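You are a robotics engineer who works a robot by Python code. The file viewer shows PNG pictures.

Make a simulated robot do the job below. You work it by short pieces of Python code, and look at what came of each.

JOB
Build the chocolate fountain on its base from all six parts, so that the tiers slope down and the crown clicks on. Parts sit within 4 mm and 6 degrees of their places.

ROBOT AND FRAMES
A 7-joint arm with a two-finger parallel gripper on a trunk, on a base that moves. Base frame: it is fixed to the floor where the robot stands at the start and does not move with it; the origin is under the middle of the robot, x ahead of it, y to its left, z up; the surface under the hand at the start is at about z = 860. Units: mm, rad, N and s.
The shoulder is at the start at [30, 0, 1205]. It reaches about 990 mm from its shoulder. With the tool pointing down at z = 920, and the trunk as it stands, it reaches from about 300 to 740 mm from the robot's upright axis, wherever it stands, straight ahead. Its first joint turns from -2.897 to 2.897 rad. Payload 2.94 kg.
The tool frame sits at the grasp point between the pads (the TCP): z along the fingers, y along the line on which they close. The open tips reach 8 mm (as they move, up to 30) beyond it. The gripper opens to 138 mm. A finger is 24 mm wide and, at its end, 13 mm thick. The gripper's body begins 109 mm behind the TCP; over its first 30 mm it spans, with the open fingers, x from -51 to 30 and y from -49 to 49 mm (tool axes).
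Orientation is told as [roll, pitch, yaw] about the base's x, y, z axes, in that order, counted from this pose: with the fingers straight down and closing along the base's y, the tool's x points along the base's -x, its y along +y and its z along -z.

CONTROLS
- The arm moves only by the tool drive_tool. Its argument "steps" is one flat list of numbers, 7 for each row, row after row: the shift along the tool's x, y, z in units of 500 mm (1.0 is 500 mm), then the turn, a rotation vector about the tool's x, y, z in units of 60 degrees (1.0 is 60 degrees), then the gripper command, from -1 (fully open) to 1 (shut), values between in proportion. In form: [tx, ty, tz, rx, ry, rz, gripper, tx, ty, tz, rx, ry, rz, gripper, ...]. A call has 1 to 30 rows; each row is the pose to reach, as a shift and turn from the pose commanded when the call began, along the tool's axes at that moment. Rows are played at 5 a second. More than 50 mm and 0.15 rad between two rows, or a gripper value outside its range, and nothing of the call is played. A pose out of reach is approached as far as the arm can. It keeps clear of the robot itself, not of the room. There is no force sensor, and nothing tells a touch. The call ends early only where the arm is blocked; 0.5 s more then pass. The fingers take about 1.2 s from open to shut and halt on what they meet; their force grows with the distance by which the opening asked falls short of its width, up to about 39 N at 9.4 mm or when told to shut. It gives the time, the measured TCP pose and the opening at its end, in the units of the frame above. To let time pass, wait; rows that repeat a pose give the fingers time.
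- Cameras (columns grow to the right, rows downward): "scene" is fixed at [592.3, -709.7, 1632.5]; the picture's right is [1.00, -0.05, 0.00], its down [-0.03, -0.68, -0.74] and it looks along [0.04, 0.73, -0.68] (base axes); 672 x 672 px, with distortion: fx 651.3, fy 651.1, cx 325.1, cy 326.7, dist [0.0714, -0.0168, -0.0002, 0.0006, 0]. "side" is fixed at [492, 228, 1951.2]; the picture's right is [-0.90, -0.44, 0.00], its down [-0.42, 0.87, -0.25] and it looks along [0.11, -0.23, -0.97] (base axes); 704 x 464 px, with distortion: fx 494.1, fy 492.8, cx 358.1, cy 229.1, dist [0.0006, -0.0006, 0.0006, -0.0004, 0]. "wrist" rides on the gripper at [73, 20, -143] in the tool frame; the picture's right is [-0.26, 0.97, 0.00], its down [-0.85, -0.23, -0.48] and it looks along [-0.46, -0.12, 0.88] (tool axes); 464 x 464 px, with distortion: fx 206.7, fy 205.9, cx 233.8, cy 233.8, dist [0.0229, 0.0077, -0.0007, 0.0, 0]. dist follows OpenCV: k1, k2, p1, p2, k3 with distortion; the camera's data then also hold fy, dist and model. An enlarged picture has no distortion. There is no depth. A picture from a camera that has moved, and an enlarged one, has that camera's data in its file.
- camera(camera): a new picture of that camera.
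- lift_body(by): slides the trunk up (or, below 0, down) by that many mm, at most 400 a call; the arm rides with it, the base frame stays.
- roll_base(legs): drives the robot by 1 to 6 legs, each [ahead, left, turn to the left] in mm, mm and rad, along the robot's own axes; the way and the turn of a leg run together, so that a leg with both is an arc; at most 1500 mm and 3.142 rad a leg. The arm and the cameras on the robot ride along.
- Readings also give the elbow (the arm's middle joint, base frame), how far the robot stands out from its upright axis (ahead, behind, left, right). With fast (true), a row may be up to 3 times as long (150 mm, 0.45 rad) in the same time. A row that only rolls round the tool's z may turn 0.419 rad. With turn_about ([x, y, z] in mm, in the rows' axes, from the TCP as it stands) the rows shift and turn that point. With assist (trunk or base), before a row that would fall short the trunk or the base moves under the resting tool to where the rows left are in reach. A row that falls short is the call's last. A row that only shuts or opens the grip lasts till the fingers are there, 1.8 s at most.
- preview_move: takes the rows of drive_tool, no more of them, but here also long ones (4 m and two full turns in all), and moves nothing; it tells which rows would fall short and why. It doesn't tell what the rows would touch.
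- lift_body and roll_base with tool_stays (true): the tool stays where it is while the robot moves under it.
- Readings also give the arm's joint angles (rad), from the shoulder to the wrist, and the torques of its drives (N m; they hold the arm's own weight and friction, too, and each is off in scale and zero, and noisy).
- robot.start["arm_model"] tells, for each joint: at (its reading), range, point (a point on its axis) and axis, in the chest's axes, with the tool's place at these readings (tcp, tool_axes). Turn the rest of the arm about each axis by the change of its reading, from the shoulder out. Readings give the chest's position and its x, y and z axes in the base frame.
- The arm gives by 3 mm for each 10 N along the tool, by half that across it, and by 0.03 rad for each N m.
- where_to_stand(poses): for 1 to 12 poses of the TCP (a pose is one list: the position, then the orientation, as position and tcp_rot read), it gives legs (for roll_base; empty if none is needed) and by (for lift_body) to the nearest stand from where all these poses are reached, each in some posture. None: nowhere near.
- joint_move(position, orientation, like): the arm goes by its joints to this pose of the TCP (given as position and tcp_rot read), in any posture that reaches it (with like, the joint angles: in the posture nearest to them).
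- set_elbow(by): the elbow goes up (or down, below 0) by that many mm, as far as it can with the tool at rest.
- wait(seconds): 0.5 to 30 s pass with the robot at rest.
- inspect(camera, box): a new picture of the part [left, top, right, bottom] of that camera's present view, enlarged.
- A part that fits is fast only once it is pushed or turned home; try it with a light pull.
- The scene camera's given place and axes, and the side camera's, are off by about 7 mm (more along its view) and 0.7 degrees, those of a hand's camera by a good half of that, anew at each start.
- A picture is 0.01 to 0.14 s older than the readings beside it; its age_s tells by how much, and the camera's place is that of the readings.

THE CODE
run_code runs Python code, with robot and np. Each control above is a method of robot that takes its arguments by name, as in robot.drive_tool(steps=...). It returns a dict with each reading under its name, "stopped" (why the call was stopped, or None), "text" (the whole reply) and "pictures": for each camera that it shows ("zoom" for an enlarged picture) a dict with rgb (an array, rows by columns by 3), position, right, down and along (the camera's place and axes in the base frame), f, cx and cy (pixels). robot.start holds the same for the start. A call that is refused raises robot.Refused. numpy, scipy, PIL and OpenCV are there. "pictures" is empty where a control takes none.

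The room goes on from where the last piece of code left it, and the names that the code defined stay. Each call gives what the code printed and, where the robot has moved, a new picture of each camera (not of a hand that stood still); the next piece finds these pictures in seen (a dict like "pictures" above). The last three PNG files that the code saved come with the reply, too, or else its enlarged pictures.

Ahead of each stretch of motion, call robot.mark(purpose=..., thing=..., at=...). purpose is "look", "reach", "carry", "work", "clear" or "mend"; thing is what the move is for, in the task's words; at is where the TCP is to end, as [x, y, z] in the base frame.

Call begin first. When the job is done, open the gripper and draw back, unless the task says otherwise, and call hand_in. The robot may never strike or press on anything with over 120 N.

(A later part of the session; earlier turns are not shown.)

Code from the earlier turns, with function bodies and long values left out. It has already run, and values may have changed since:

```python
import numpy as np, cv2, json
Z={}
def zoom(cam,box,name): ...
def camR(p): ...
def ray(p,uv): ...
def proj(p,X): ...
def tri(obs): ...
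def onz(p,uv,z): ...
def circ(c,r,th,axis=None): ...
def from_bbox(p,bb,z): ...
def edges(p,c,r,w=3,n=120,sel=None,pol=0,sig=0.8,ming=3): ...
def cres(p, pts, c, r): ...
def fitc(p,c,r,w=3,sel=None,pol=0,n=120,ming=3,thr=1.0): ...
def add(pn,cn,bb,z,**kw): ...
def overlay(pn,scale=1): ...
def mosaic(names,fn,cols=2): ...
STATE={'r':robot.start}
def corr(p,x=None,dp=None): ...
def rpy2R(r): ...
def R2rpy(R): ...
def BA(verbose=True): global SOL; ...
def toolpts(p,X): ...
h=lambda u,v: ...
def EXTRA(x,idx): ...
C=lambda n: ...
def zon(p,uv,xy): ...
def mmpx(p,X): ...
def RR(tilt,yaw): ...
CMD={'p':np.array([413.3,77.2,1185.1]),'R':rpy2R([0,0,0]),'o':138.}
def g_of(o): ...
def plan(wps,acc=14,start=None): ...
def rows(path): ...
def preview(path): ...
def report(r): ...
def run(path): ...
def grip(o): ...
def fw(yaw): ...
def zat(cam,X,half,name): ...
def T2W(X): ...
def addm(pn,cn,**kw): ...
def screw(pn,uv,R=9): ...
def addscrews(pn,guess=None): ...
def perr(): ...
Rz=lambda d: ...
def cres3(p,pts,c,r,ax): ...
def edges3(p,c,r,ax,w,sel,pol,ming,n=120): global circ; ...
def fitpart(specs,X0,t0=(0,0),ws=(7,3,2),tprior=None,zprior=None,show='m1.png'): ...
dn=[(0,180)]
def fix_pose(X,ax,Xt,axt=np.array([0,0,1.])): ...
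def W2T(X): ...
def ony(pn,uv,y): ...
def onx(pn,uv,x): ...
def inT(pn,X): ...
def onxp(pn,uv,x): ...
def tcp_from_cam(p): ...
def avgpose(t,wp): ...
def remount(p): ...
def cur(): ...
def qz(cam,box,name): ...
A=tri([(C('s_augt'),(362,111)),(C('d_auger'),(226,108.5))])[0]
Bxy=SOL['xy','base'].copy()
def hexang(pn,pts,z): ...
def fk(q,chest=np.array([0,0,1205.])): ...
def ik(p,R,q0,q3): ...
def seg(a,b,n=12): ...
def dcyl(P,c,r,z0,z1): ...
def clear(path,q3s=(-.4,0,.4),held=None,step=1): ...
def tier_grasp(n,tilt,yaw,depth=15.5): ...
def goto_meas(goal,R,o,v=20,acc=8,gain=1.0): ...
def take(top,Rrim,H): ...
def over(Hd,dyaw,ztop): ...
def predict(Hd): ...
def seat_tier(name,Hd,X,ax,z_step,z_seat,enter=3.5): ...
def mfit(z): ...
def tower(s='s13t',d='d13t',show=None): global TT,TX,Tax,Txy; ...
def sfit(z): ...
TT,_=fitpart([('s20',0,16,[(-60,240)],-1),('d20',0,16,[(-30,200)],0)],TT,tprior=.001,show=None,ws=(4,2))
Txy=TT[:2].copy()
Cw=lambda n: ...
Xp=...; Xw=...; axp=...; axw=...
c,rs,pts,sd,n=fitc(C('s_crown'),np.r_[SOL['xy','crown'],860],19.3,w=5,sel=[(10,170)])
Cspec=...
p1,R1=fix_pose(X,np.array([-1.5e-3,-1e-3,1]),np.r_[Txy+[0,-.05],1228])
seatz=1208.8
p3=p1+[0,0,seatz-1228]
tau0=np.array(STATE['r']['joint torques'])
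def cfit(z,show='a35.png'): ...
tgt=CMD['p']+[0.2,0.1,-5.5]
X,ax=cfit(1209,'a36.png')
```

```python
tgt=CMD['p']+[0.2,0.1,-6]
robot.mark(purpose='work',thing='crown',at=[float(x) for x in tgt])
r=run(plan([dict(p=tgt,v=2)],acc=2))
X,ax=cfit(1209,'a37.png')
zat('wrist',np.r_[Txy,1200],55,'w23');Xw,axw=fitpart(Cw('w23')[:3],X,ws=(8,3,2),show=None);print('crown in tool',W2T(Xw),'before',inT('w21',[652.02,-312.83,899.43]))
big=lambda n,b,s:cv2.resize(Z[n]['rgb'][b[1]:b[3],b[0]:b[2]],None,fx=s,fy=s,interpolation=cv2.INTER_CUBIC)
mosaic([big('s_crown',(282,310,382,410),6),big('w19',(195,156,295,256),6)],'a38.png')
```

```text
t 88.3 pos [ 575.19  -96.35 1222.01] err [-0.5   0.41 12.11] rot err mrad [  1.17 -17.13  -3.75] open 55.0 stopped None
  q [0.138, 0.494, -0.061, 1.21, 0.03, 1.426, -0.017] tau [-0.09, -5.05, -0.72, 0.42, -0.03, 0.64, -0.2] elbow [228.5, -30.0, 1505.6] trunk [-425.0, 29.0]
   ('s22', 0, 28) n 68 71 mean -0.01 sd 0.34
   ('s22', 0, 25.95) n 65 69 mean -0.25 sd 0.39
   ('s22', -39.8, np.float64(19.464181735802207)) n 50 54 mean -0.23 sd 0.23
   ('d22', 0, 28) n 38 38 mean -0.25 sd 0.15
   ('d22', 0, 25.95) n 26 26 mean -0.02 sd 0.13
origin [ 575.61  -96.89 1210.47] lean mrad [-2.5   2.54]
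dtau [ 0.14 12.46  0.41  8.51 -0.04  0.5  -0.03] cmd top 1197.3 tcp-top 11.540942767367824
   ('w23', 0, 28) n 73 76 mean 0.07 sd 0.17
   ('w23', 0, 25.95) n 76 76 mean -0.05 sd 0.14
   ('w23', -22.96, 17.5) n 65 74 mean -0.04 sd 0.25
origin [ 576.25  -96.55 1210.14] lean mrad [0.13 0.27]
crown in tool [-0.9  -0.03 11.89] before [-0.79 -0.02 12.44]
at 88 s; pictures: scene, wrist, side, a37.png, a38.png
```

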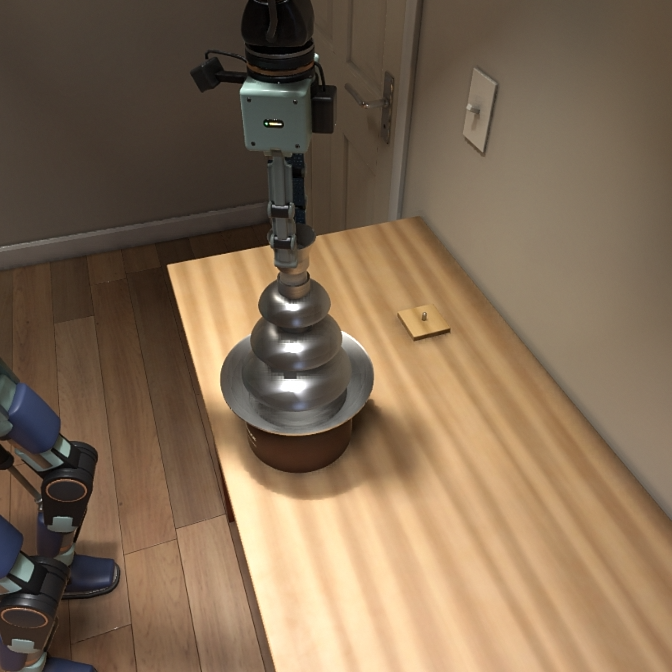

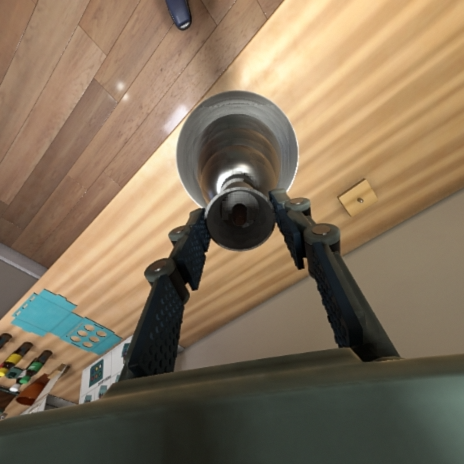

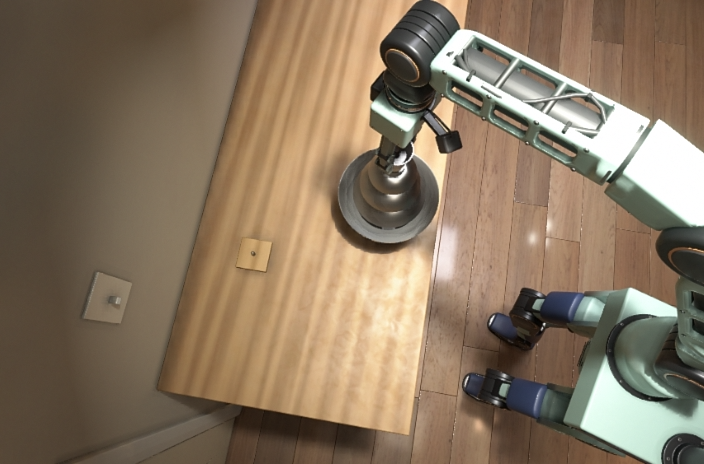

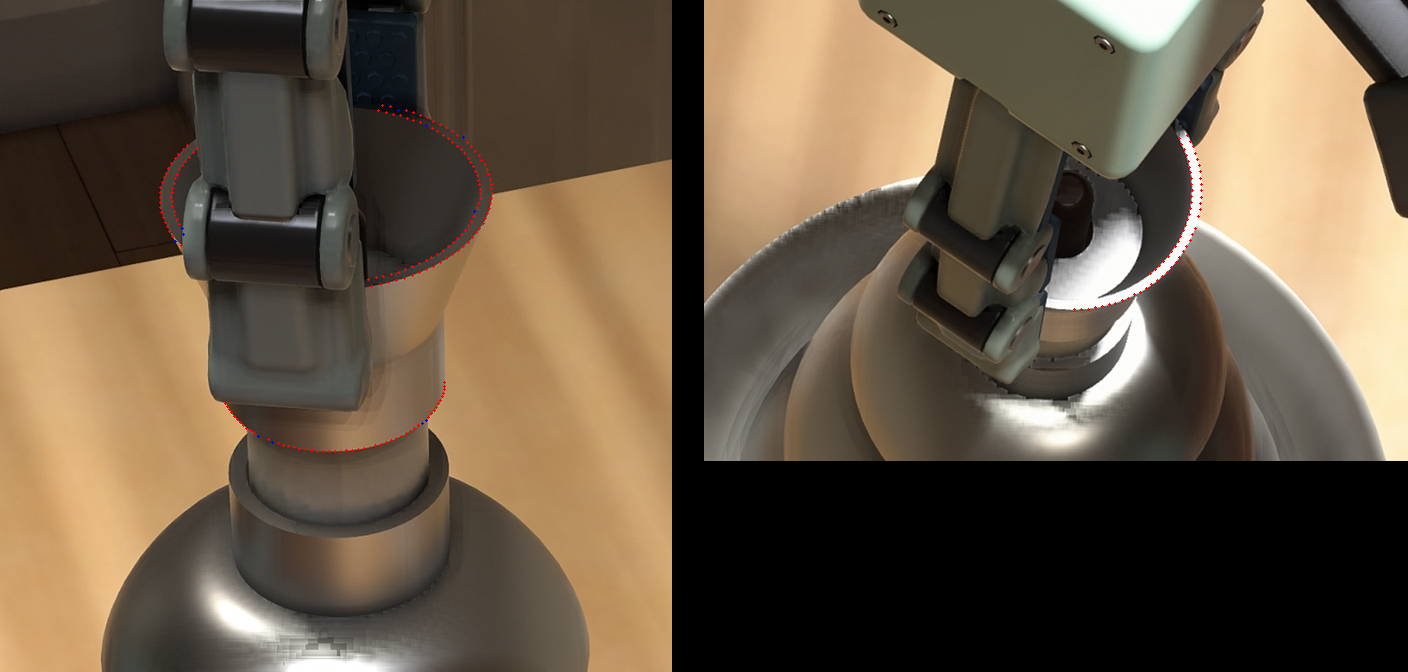

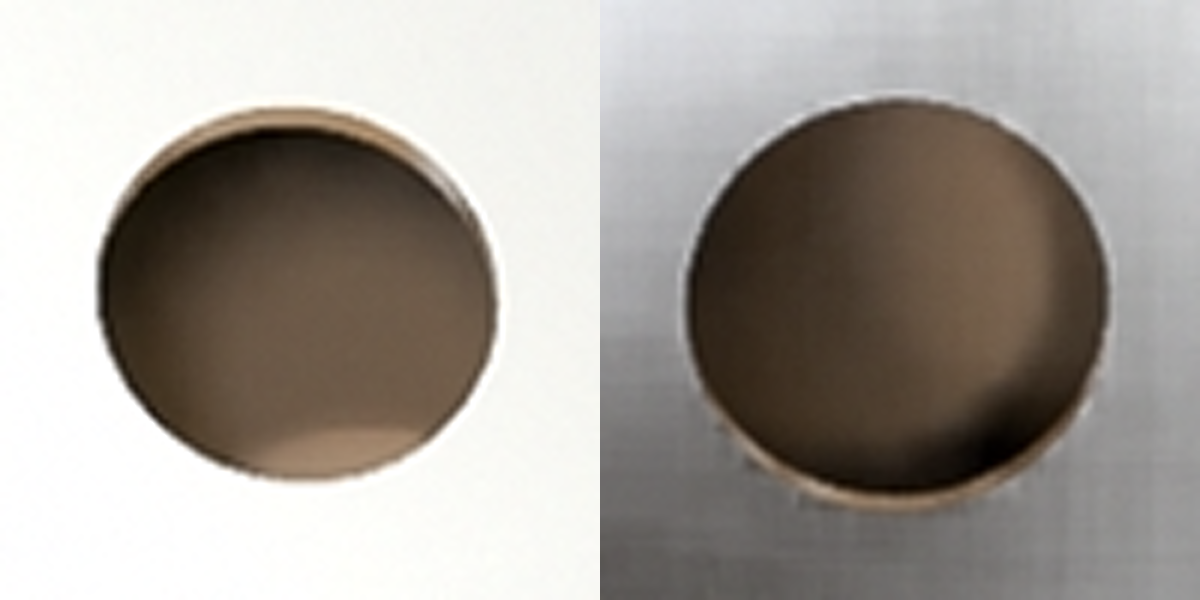

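```python
def stack(tag):
    zat('scene',np.r_[Txy,1128],62,'s18');zat('side',np.r_[Txy,1125],38,'d18')
    return fitpart([('s18',-41.9,45,[(-5,185)],0),('d18',-41.9,45,[(20,180)],0),('s18',0,19.4,dn,0)],np.r_[Txy,1152.5],ws=(12,4,2),tprior=.3,show=tag)
Xs0,_=stack(None)
pressed=CMD['p'].copy()
tgt=pressed+[-0.2,-0.1,1214.8-1197.3]
robot.mark(purpose='work',thing='crown',at=[float(x) for x in tgt])
r=run(plan([dict(p=tgt,v=5)],acc=3))
X,ax=cfit(1213,'a39.png')
Xs1,_=stack('a40.png');print('small tier moved',Xs1-Xs0)
```

```text
('s18', -41.9, 45) n 65 65 mean 0.31 sd 0.17
   ('d18', -41.9, 45) n 49 50 mean 0.04 sd 0.19
   ('s18', 0, 19.4) n 60 60 mean -0.34 sd 0.24
origin [ 575.94  -97.21 1151.73] lean mrad [-0.02 -0.04]
t 89.9 pos [ 574.85  -97.32 1225.53] err [-0.64 -0.46 -1.87] rot err mrad [ 3.78  0.6  -2.75] open 55.0 stopped None
  q [0.14, 0.499, -0.061, 1.187, 0.03, 1.457, -0.021] tau [-0.45, -20.93, -1.05, -9.83, 0.03, -0.04, -0.15] elbow [232.7, -31.9, 1505.6] trunk [-425.0, 29.0]
   ('s22', 0, 28) n 65 70 mean -0.00 sd 0.39
   ('s22', 0, 25.95) n 61 69 mean -0.19 sd 0.42
   ('s22', -39.8, np.float64(19.464181735802207)) n 52 54 mean -0.24 sd 0.26
   ('d22', 0, 28) n 39 39 mean -0.20 sd 0.17
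   ('d22', 0, 25.95) n 26 26 mean -0.04 sd 0.15
origin [ 575.17  -97.78 1213.75] lean mrad [-2.83  1.9 ]
dtau [-0.22 -3.42  0.08 -1.74  0.02 -0.18  0.02] cmd top 1214.8 tcp-top 11.77902074312965
   ('s18', -41.9, 45) n 64 64 mean 0.30 sd 0.17
   ('d18', -41.9, 45) n 49 51 mean 0.07 sd 0.26
   ('s18', 0, 19.4) n 60 60 mean -0.33 sd 0.25
origin [ 575.18  -98.17 1154.79] lean mrad [-0.02 -0.03]
small tier moved [-0.76 -0.96  3.06]
at 90 s; pictures: scene, wrist, side, a39.png, a40.png
```

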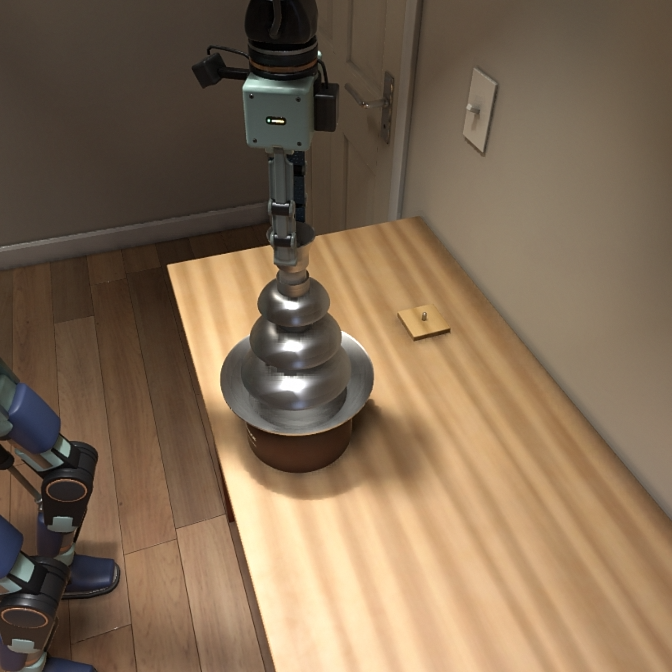

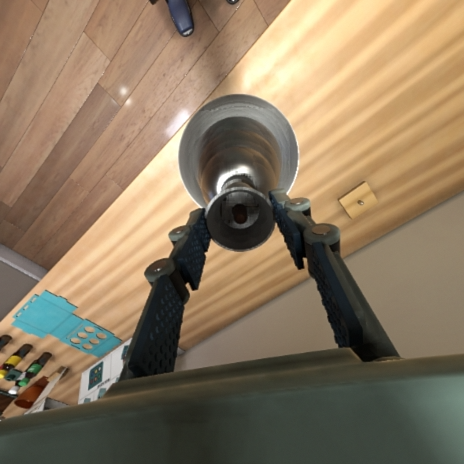

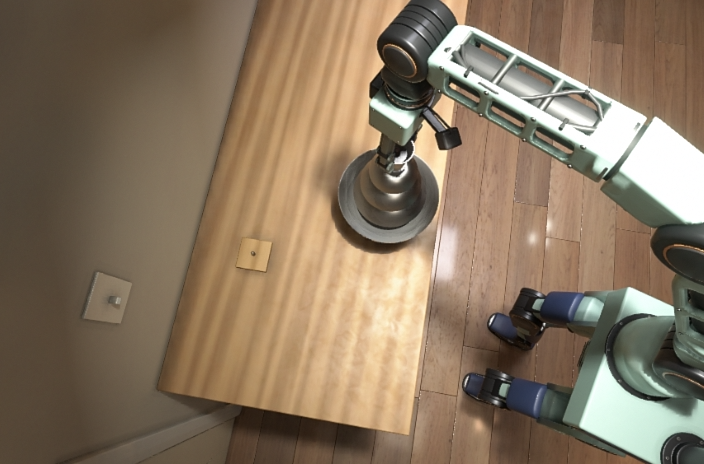

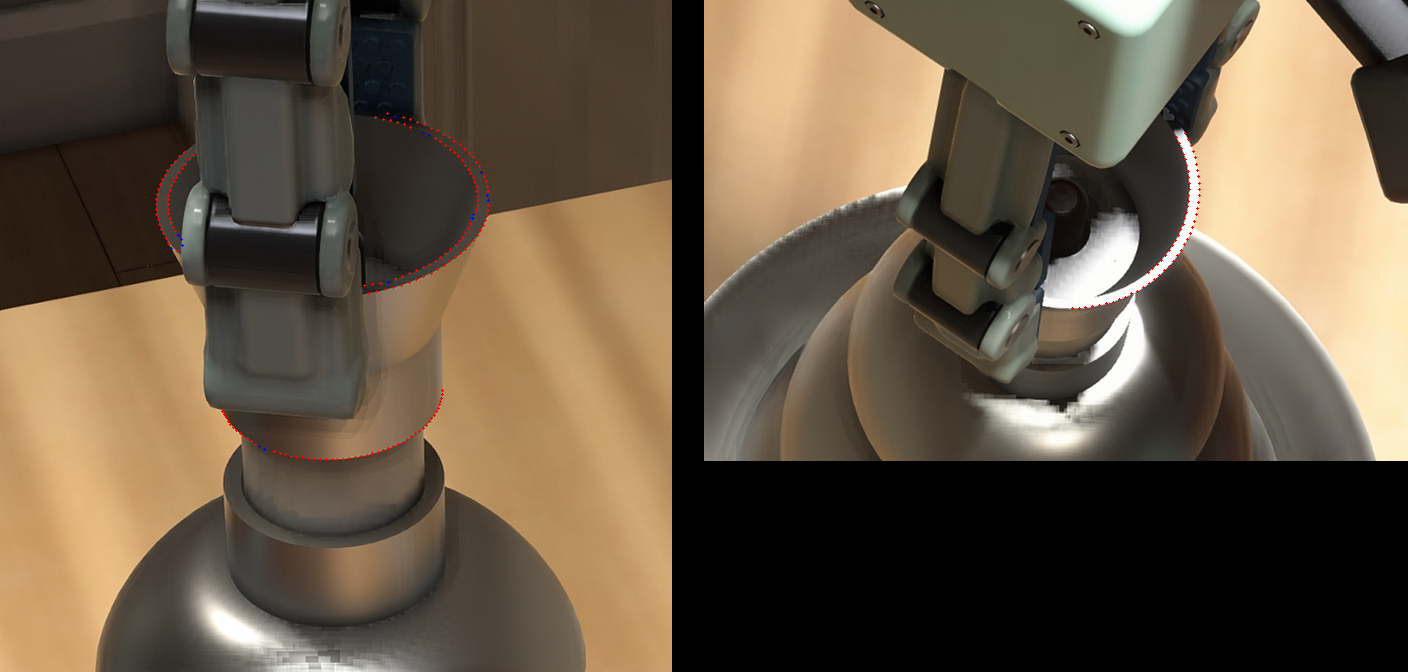

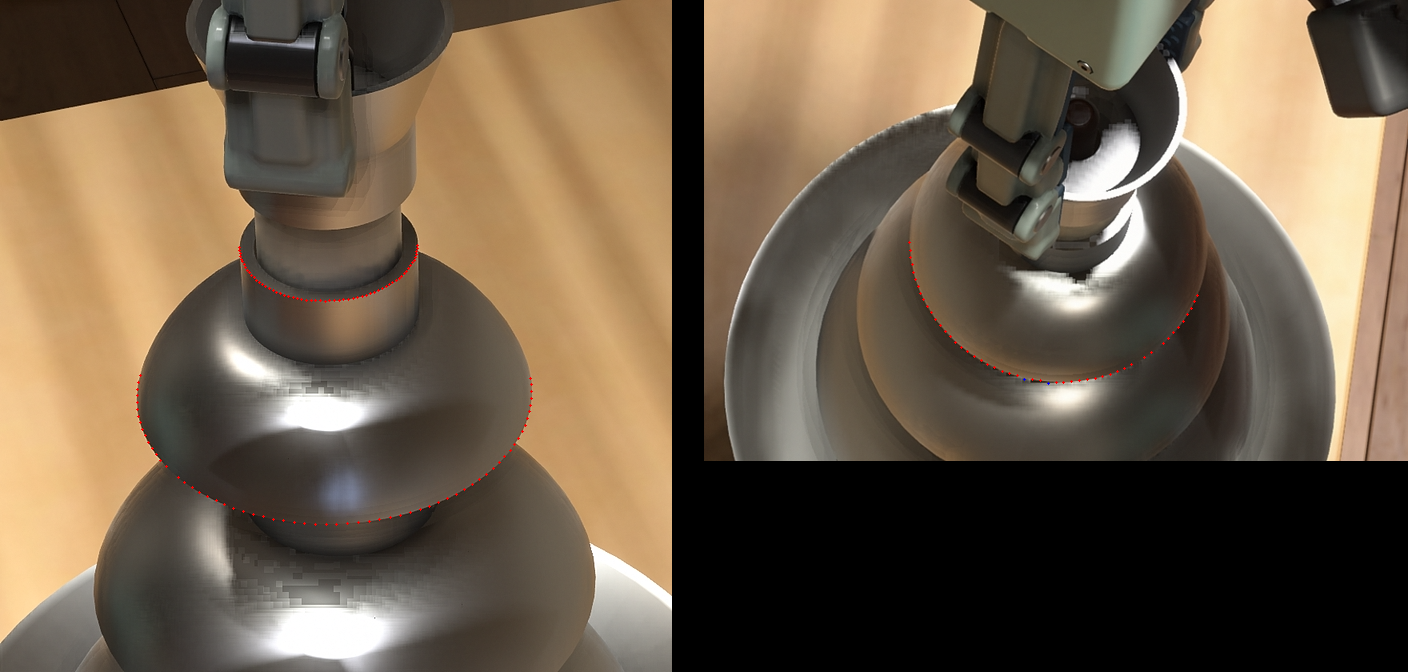

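```python
tgt=CMD['p']+[0.6,0.5,-6.3]
robot.mark(purpose='carry',thing='crown',at=[float(x) for x in tgt])
r=run(plan([dict(p=tgt,v=3)],acc=3))
Xs2,_=stack(None)
if Xs2[2]<1152.3:
    p0=CMD['p'].copy();end=np.array([470,-100,1320.])
    robot.mark(purpose='clear',thing='crown',at=[float(x) for x in end])
    r=run(grip(82))
    r=run(plan([dict(p=p0+[0,0,55],b=30,v=28),dict(p=end,o=110,v=35)],acc=12))
```

```text
t 90.8 pos [ 576.59  -96.72 1222.51] err [ 0.5  -0.36  1.41] rot err mrad [ 3.05 -3.54 -3.06] open 55.0 stopped None
  q [0.138, 0.503, -0.061, 1.19, 0.03, 1.447, -0.019] tau [-0.71, -15.86, -0.72, -6.42, -0.06, 0.12, -0.11] elbow [231.5, -29.1, 1503.7] trunk [-425.0, 29.0]
   ('s18', -41.9, 45) n 65 65 mean 0.29 sd 0.16
   ('d18', -41.9, 45) n 49 51 mean 0.06 sd 0.19
   ('s18', 0, 19.4) n 59 60 mean -0.34 sd 0.27
origin [ 576.79  -97.31 1151.74] lean mrad [-0.03 -0.04]
t 91.8 pos [ 575.54  -96.88 1220.92] err [-0.55 -0.52 -0.19] rot err mrad [ 2.61 -3.51 -3.37] open 82.7 stopped None
  q [0.138, 0.501, -0.061, 1.201, 0.03, 1.44, -0.017] tau [-0.51, -18.13, -0.76, -7.84, 0.04, -0.04, -0.18] elbow [232.8, -30.5, 1501.9] trunk [-425.0, 29.0]
t 93.8 pos [ 469.96  -99.92 1319.91] err [-0.04  0.08 -0.09] rot err mrad [ 2.08 -1.43 -2.55] open 110.0 stopped None
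  q [0.161, 0.19, -0.077, 1.361, 0.014, 1.59, -0.059] tau [-0.99, -12.22, -0.53, -8.2, -0.06, 0.1, -0.08] elbow [129.3, -19.5, 1550.1] trunk [-425.0, 29.0]
at 94 s; pictures: scene, wrist, side, 394_zoom.png, 396_zoom.png
```

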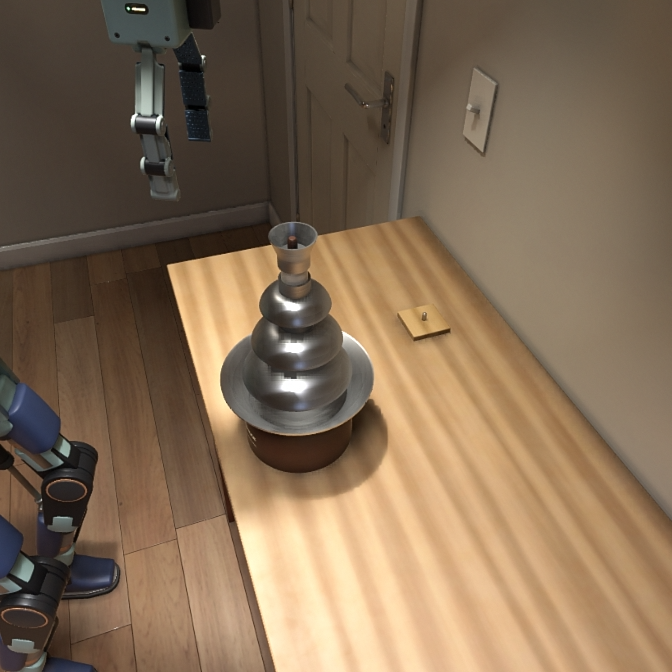

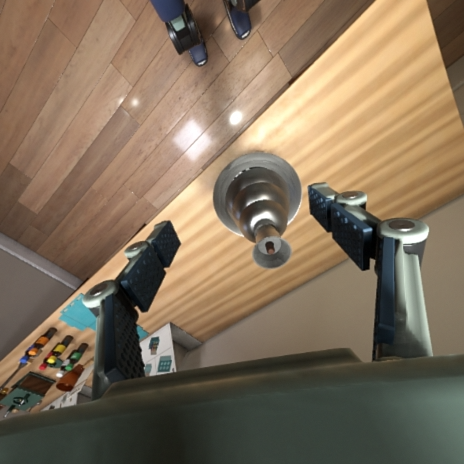

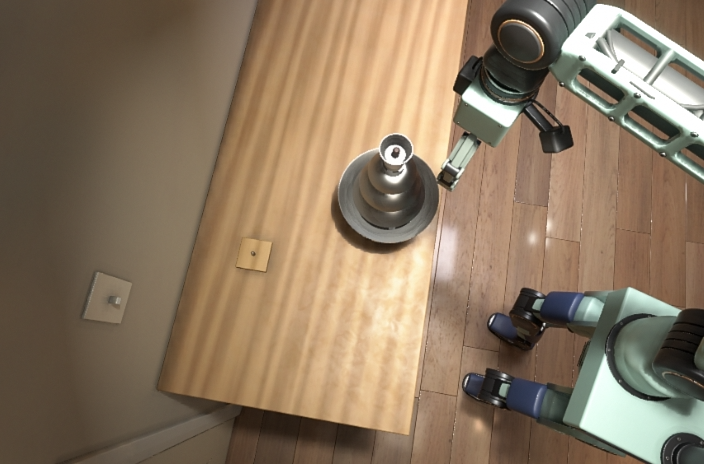

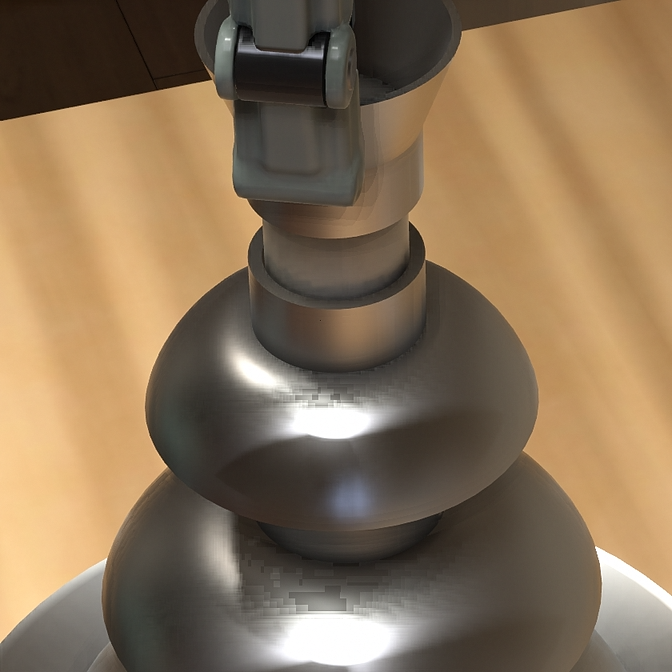

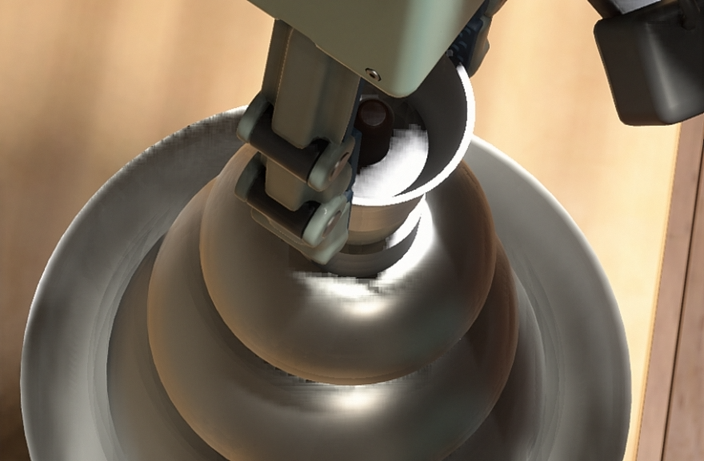

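```python
zat('scene',np.r_[Bxy,1195],40,'sF1');zat('side',np.r_[Bxy,1200],25,'dF1')
print('crown');X,ax=fitpart([('sF1',0,28,None,0,1),('dF1',0,28,None,0),('sF1',-39.8,rs,[(10,170)],0,1),('dF1',-22.96,17.5,[(170,370)],0)],np.r_[Bxy,1210.5],ws=(8,3,2),show=None)
print('small');stack(None)
zat('scene',np.r_[Bxy,1065],68,'s15');zat('side',np.r_[Bxy,1080],42,'d15')
print('mid');fitpart([('s15',-45.9,60,[(-5,185)],0),('d15',-45.9,60,[(10,190)],0)],np.r_[Bxy,1096.8],ws=(8,3,2),tprior=.01,show=None)
zat('scene',np.r_[Bxy,1005],80,'s12');zat('side',np.r_[Bxy,1010],52,'d12')
print('large');fitpart([('s12',-49.7,75,[(-5,185)],0),('d12',-49.7,75,[(10,170)],0)],np.r_[Bxy,1041.8],ws=(8,3,2),tprior=.01,show=None)
qz('scene',[160,205,435,480],'sF')
mosaic(['sF','sF1','dF1'],'final.png')
print('base centre',Bxy,'stand peg now vs before',proj(C('s7_b'),np.r_[A[:2],889]));qz('scene',[397,280,457,340],'s_standF')
print('stand picture change',np.abs(Z['s_standF']['rgb'][560:,:].astype(float)-Z['s_augb']['rgb'][560:,:]).mean())
```

```text
crown
   ('sF1', 0, 28) n 118 120 mean 0.05 sd 0.39
   ('dF1', 0, 28) n 119 119 mean 0.09 sd 0.23
   ('sF1', -39.8, np.float64(19.464181735802207)) n 27 47 mean -0.50 sd 0.43
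   ('dF1', -22.96, 17.5) n 64 64 mean 0.10 sd 0.14
origin [ 577.04  -96.86 1210.71] lean mrad [0.56 0.54]
small
   ('s18', -41.9, 45) n 65 65 mean 0.31 sd 0.17
   ('d18', -41.9, 45) n 48 50 mean 0.06 sd 0.21
   ('s18', 0, 19.4) n 59 60 mean -0.32 sd 0.22
origin [ 577.    -97.3  1151.72] lean mrad [-0.   -0.03]
mid
   ('s15', -45.9, 60) n 63 63 mean 0.15 sd 0.30
   ('d15', -45.9, 60) n 58 59 mean 0.10 sd 0.25
origin [ 577.71  -96.55 1096.9 ] lean mrad [-0. -0.]
large
   ('s12', -49.7, 75) n 57 59 mean 0.09 sd 0.22
   ('d12', -49.7, 75) n 49 53 mean 0.14 sd 0.34
origin [ 576.55  -97.02 1041.84] lean mrad [-0. -0.]
base centre [576.18 -97.1 ] stand peg now vs before [[332.65 398.08]]
stand picture change 1.3569612740929706
at 94 s; pictures: final.png
```

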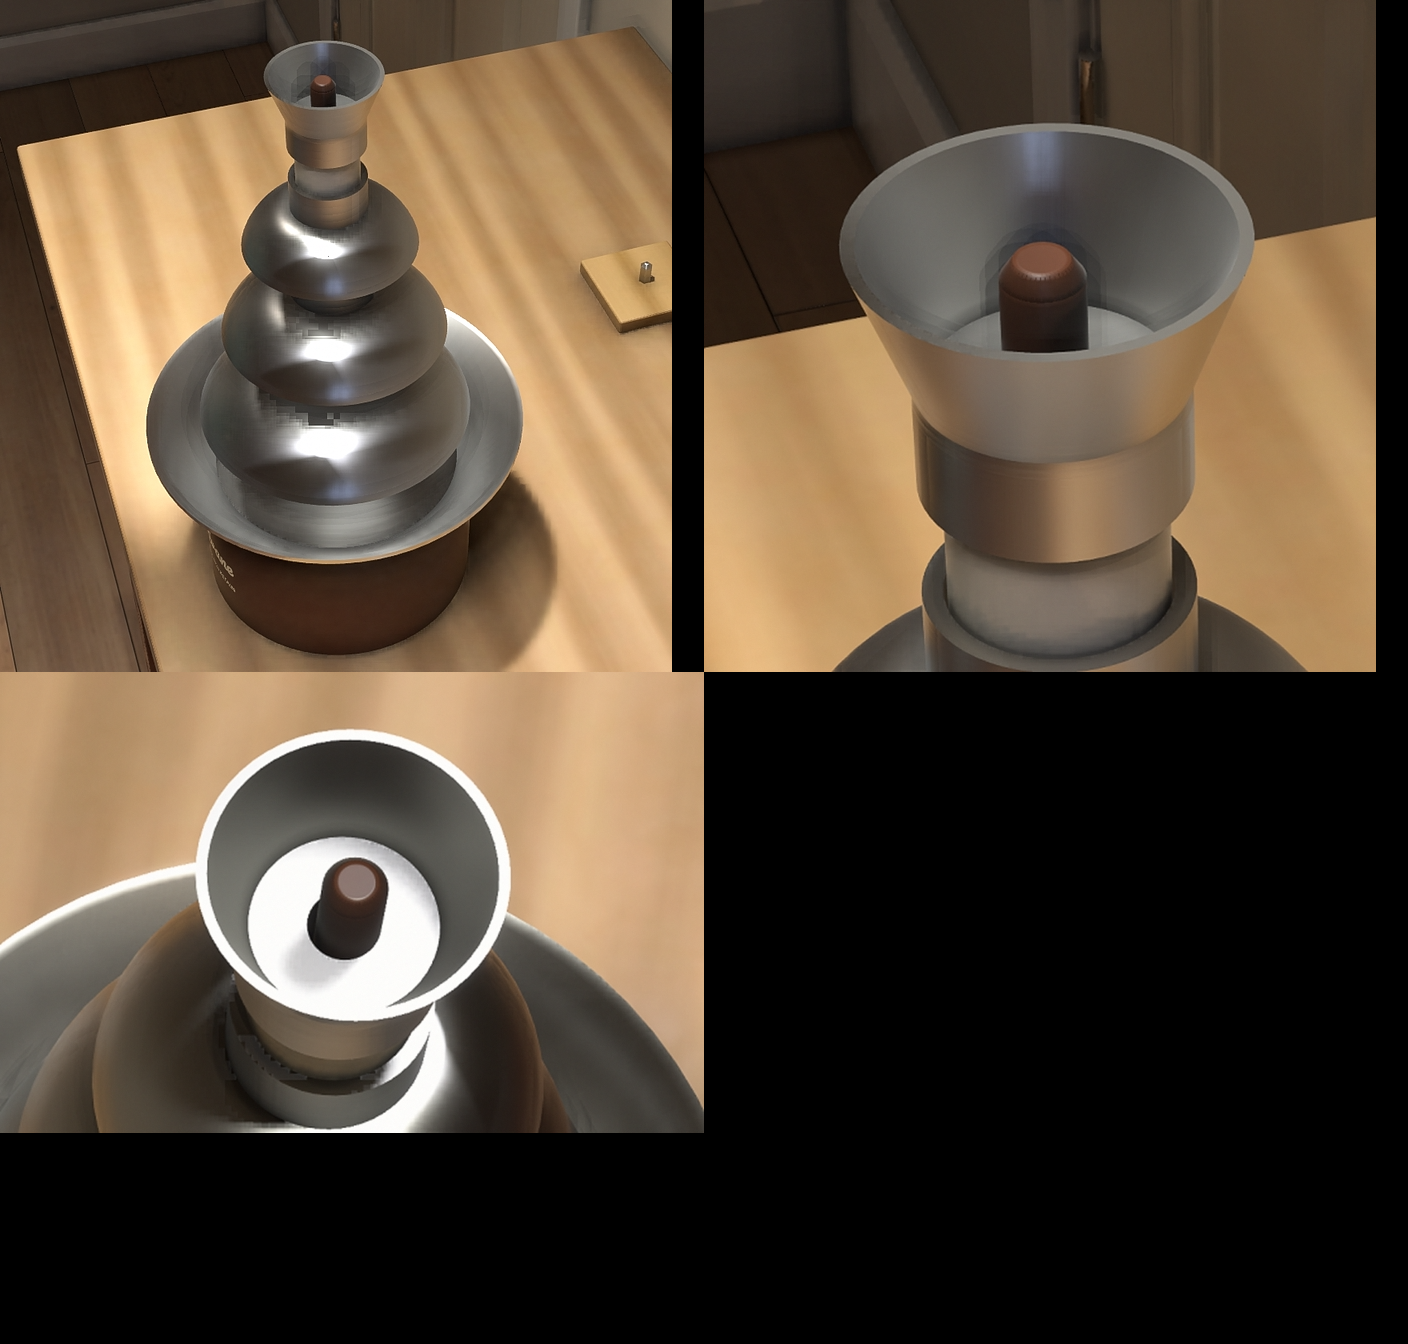

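```python
print(tri([(C('sF1'),(338,261)),(C('dF1'),(357,209.5))]),'seated: 1207.4')
```

```text
(array([ 576.21,  -97.24, 1207.38]), array([0.2, 0.2])) seated: 1207.4
at 94 s; pictures: none, as the robot has not moved
```

Request:
hand_in()

```text
Handed in.
```

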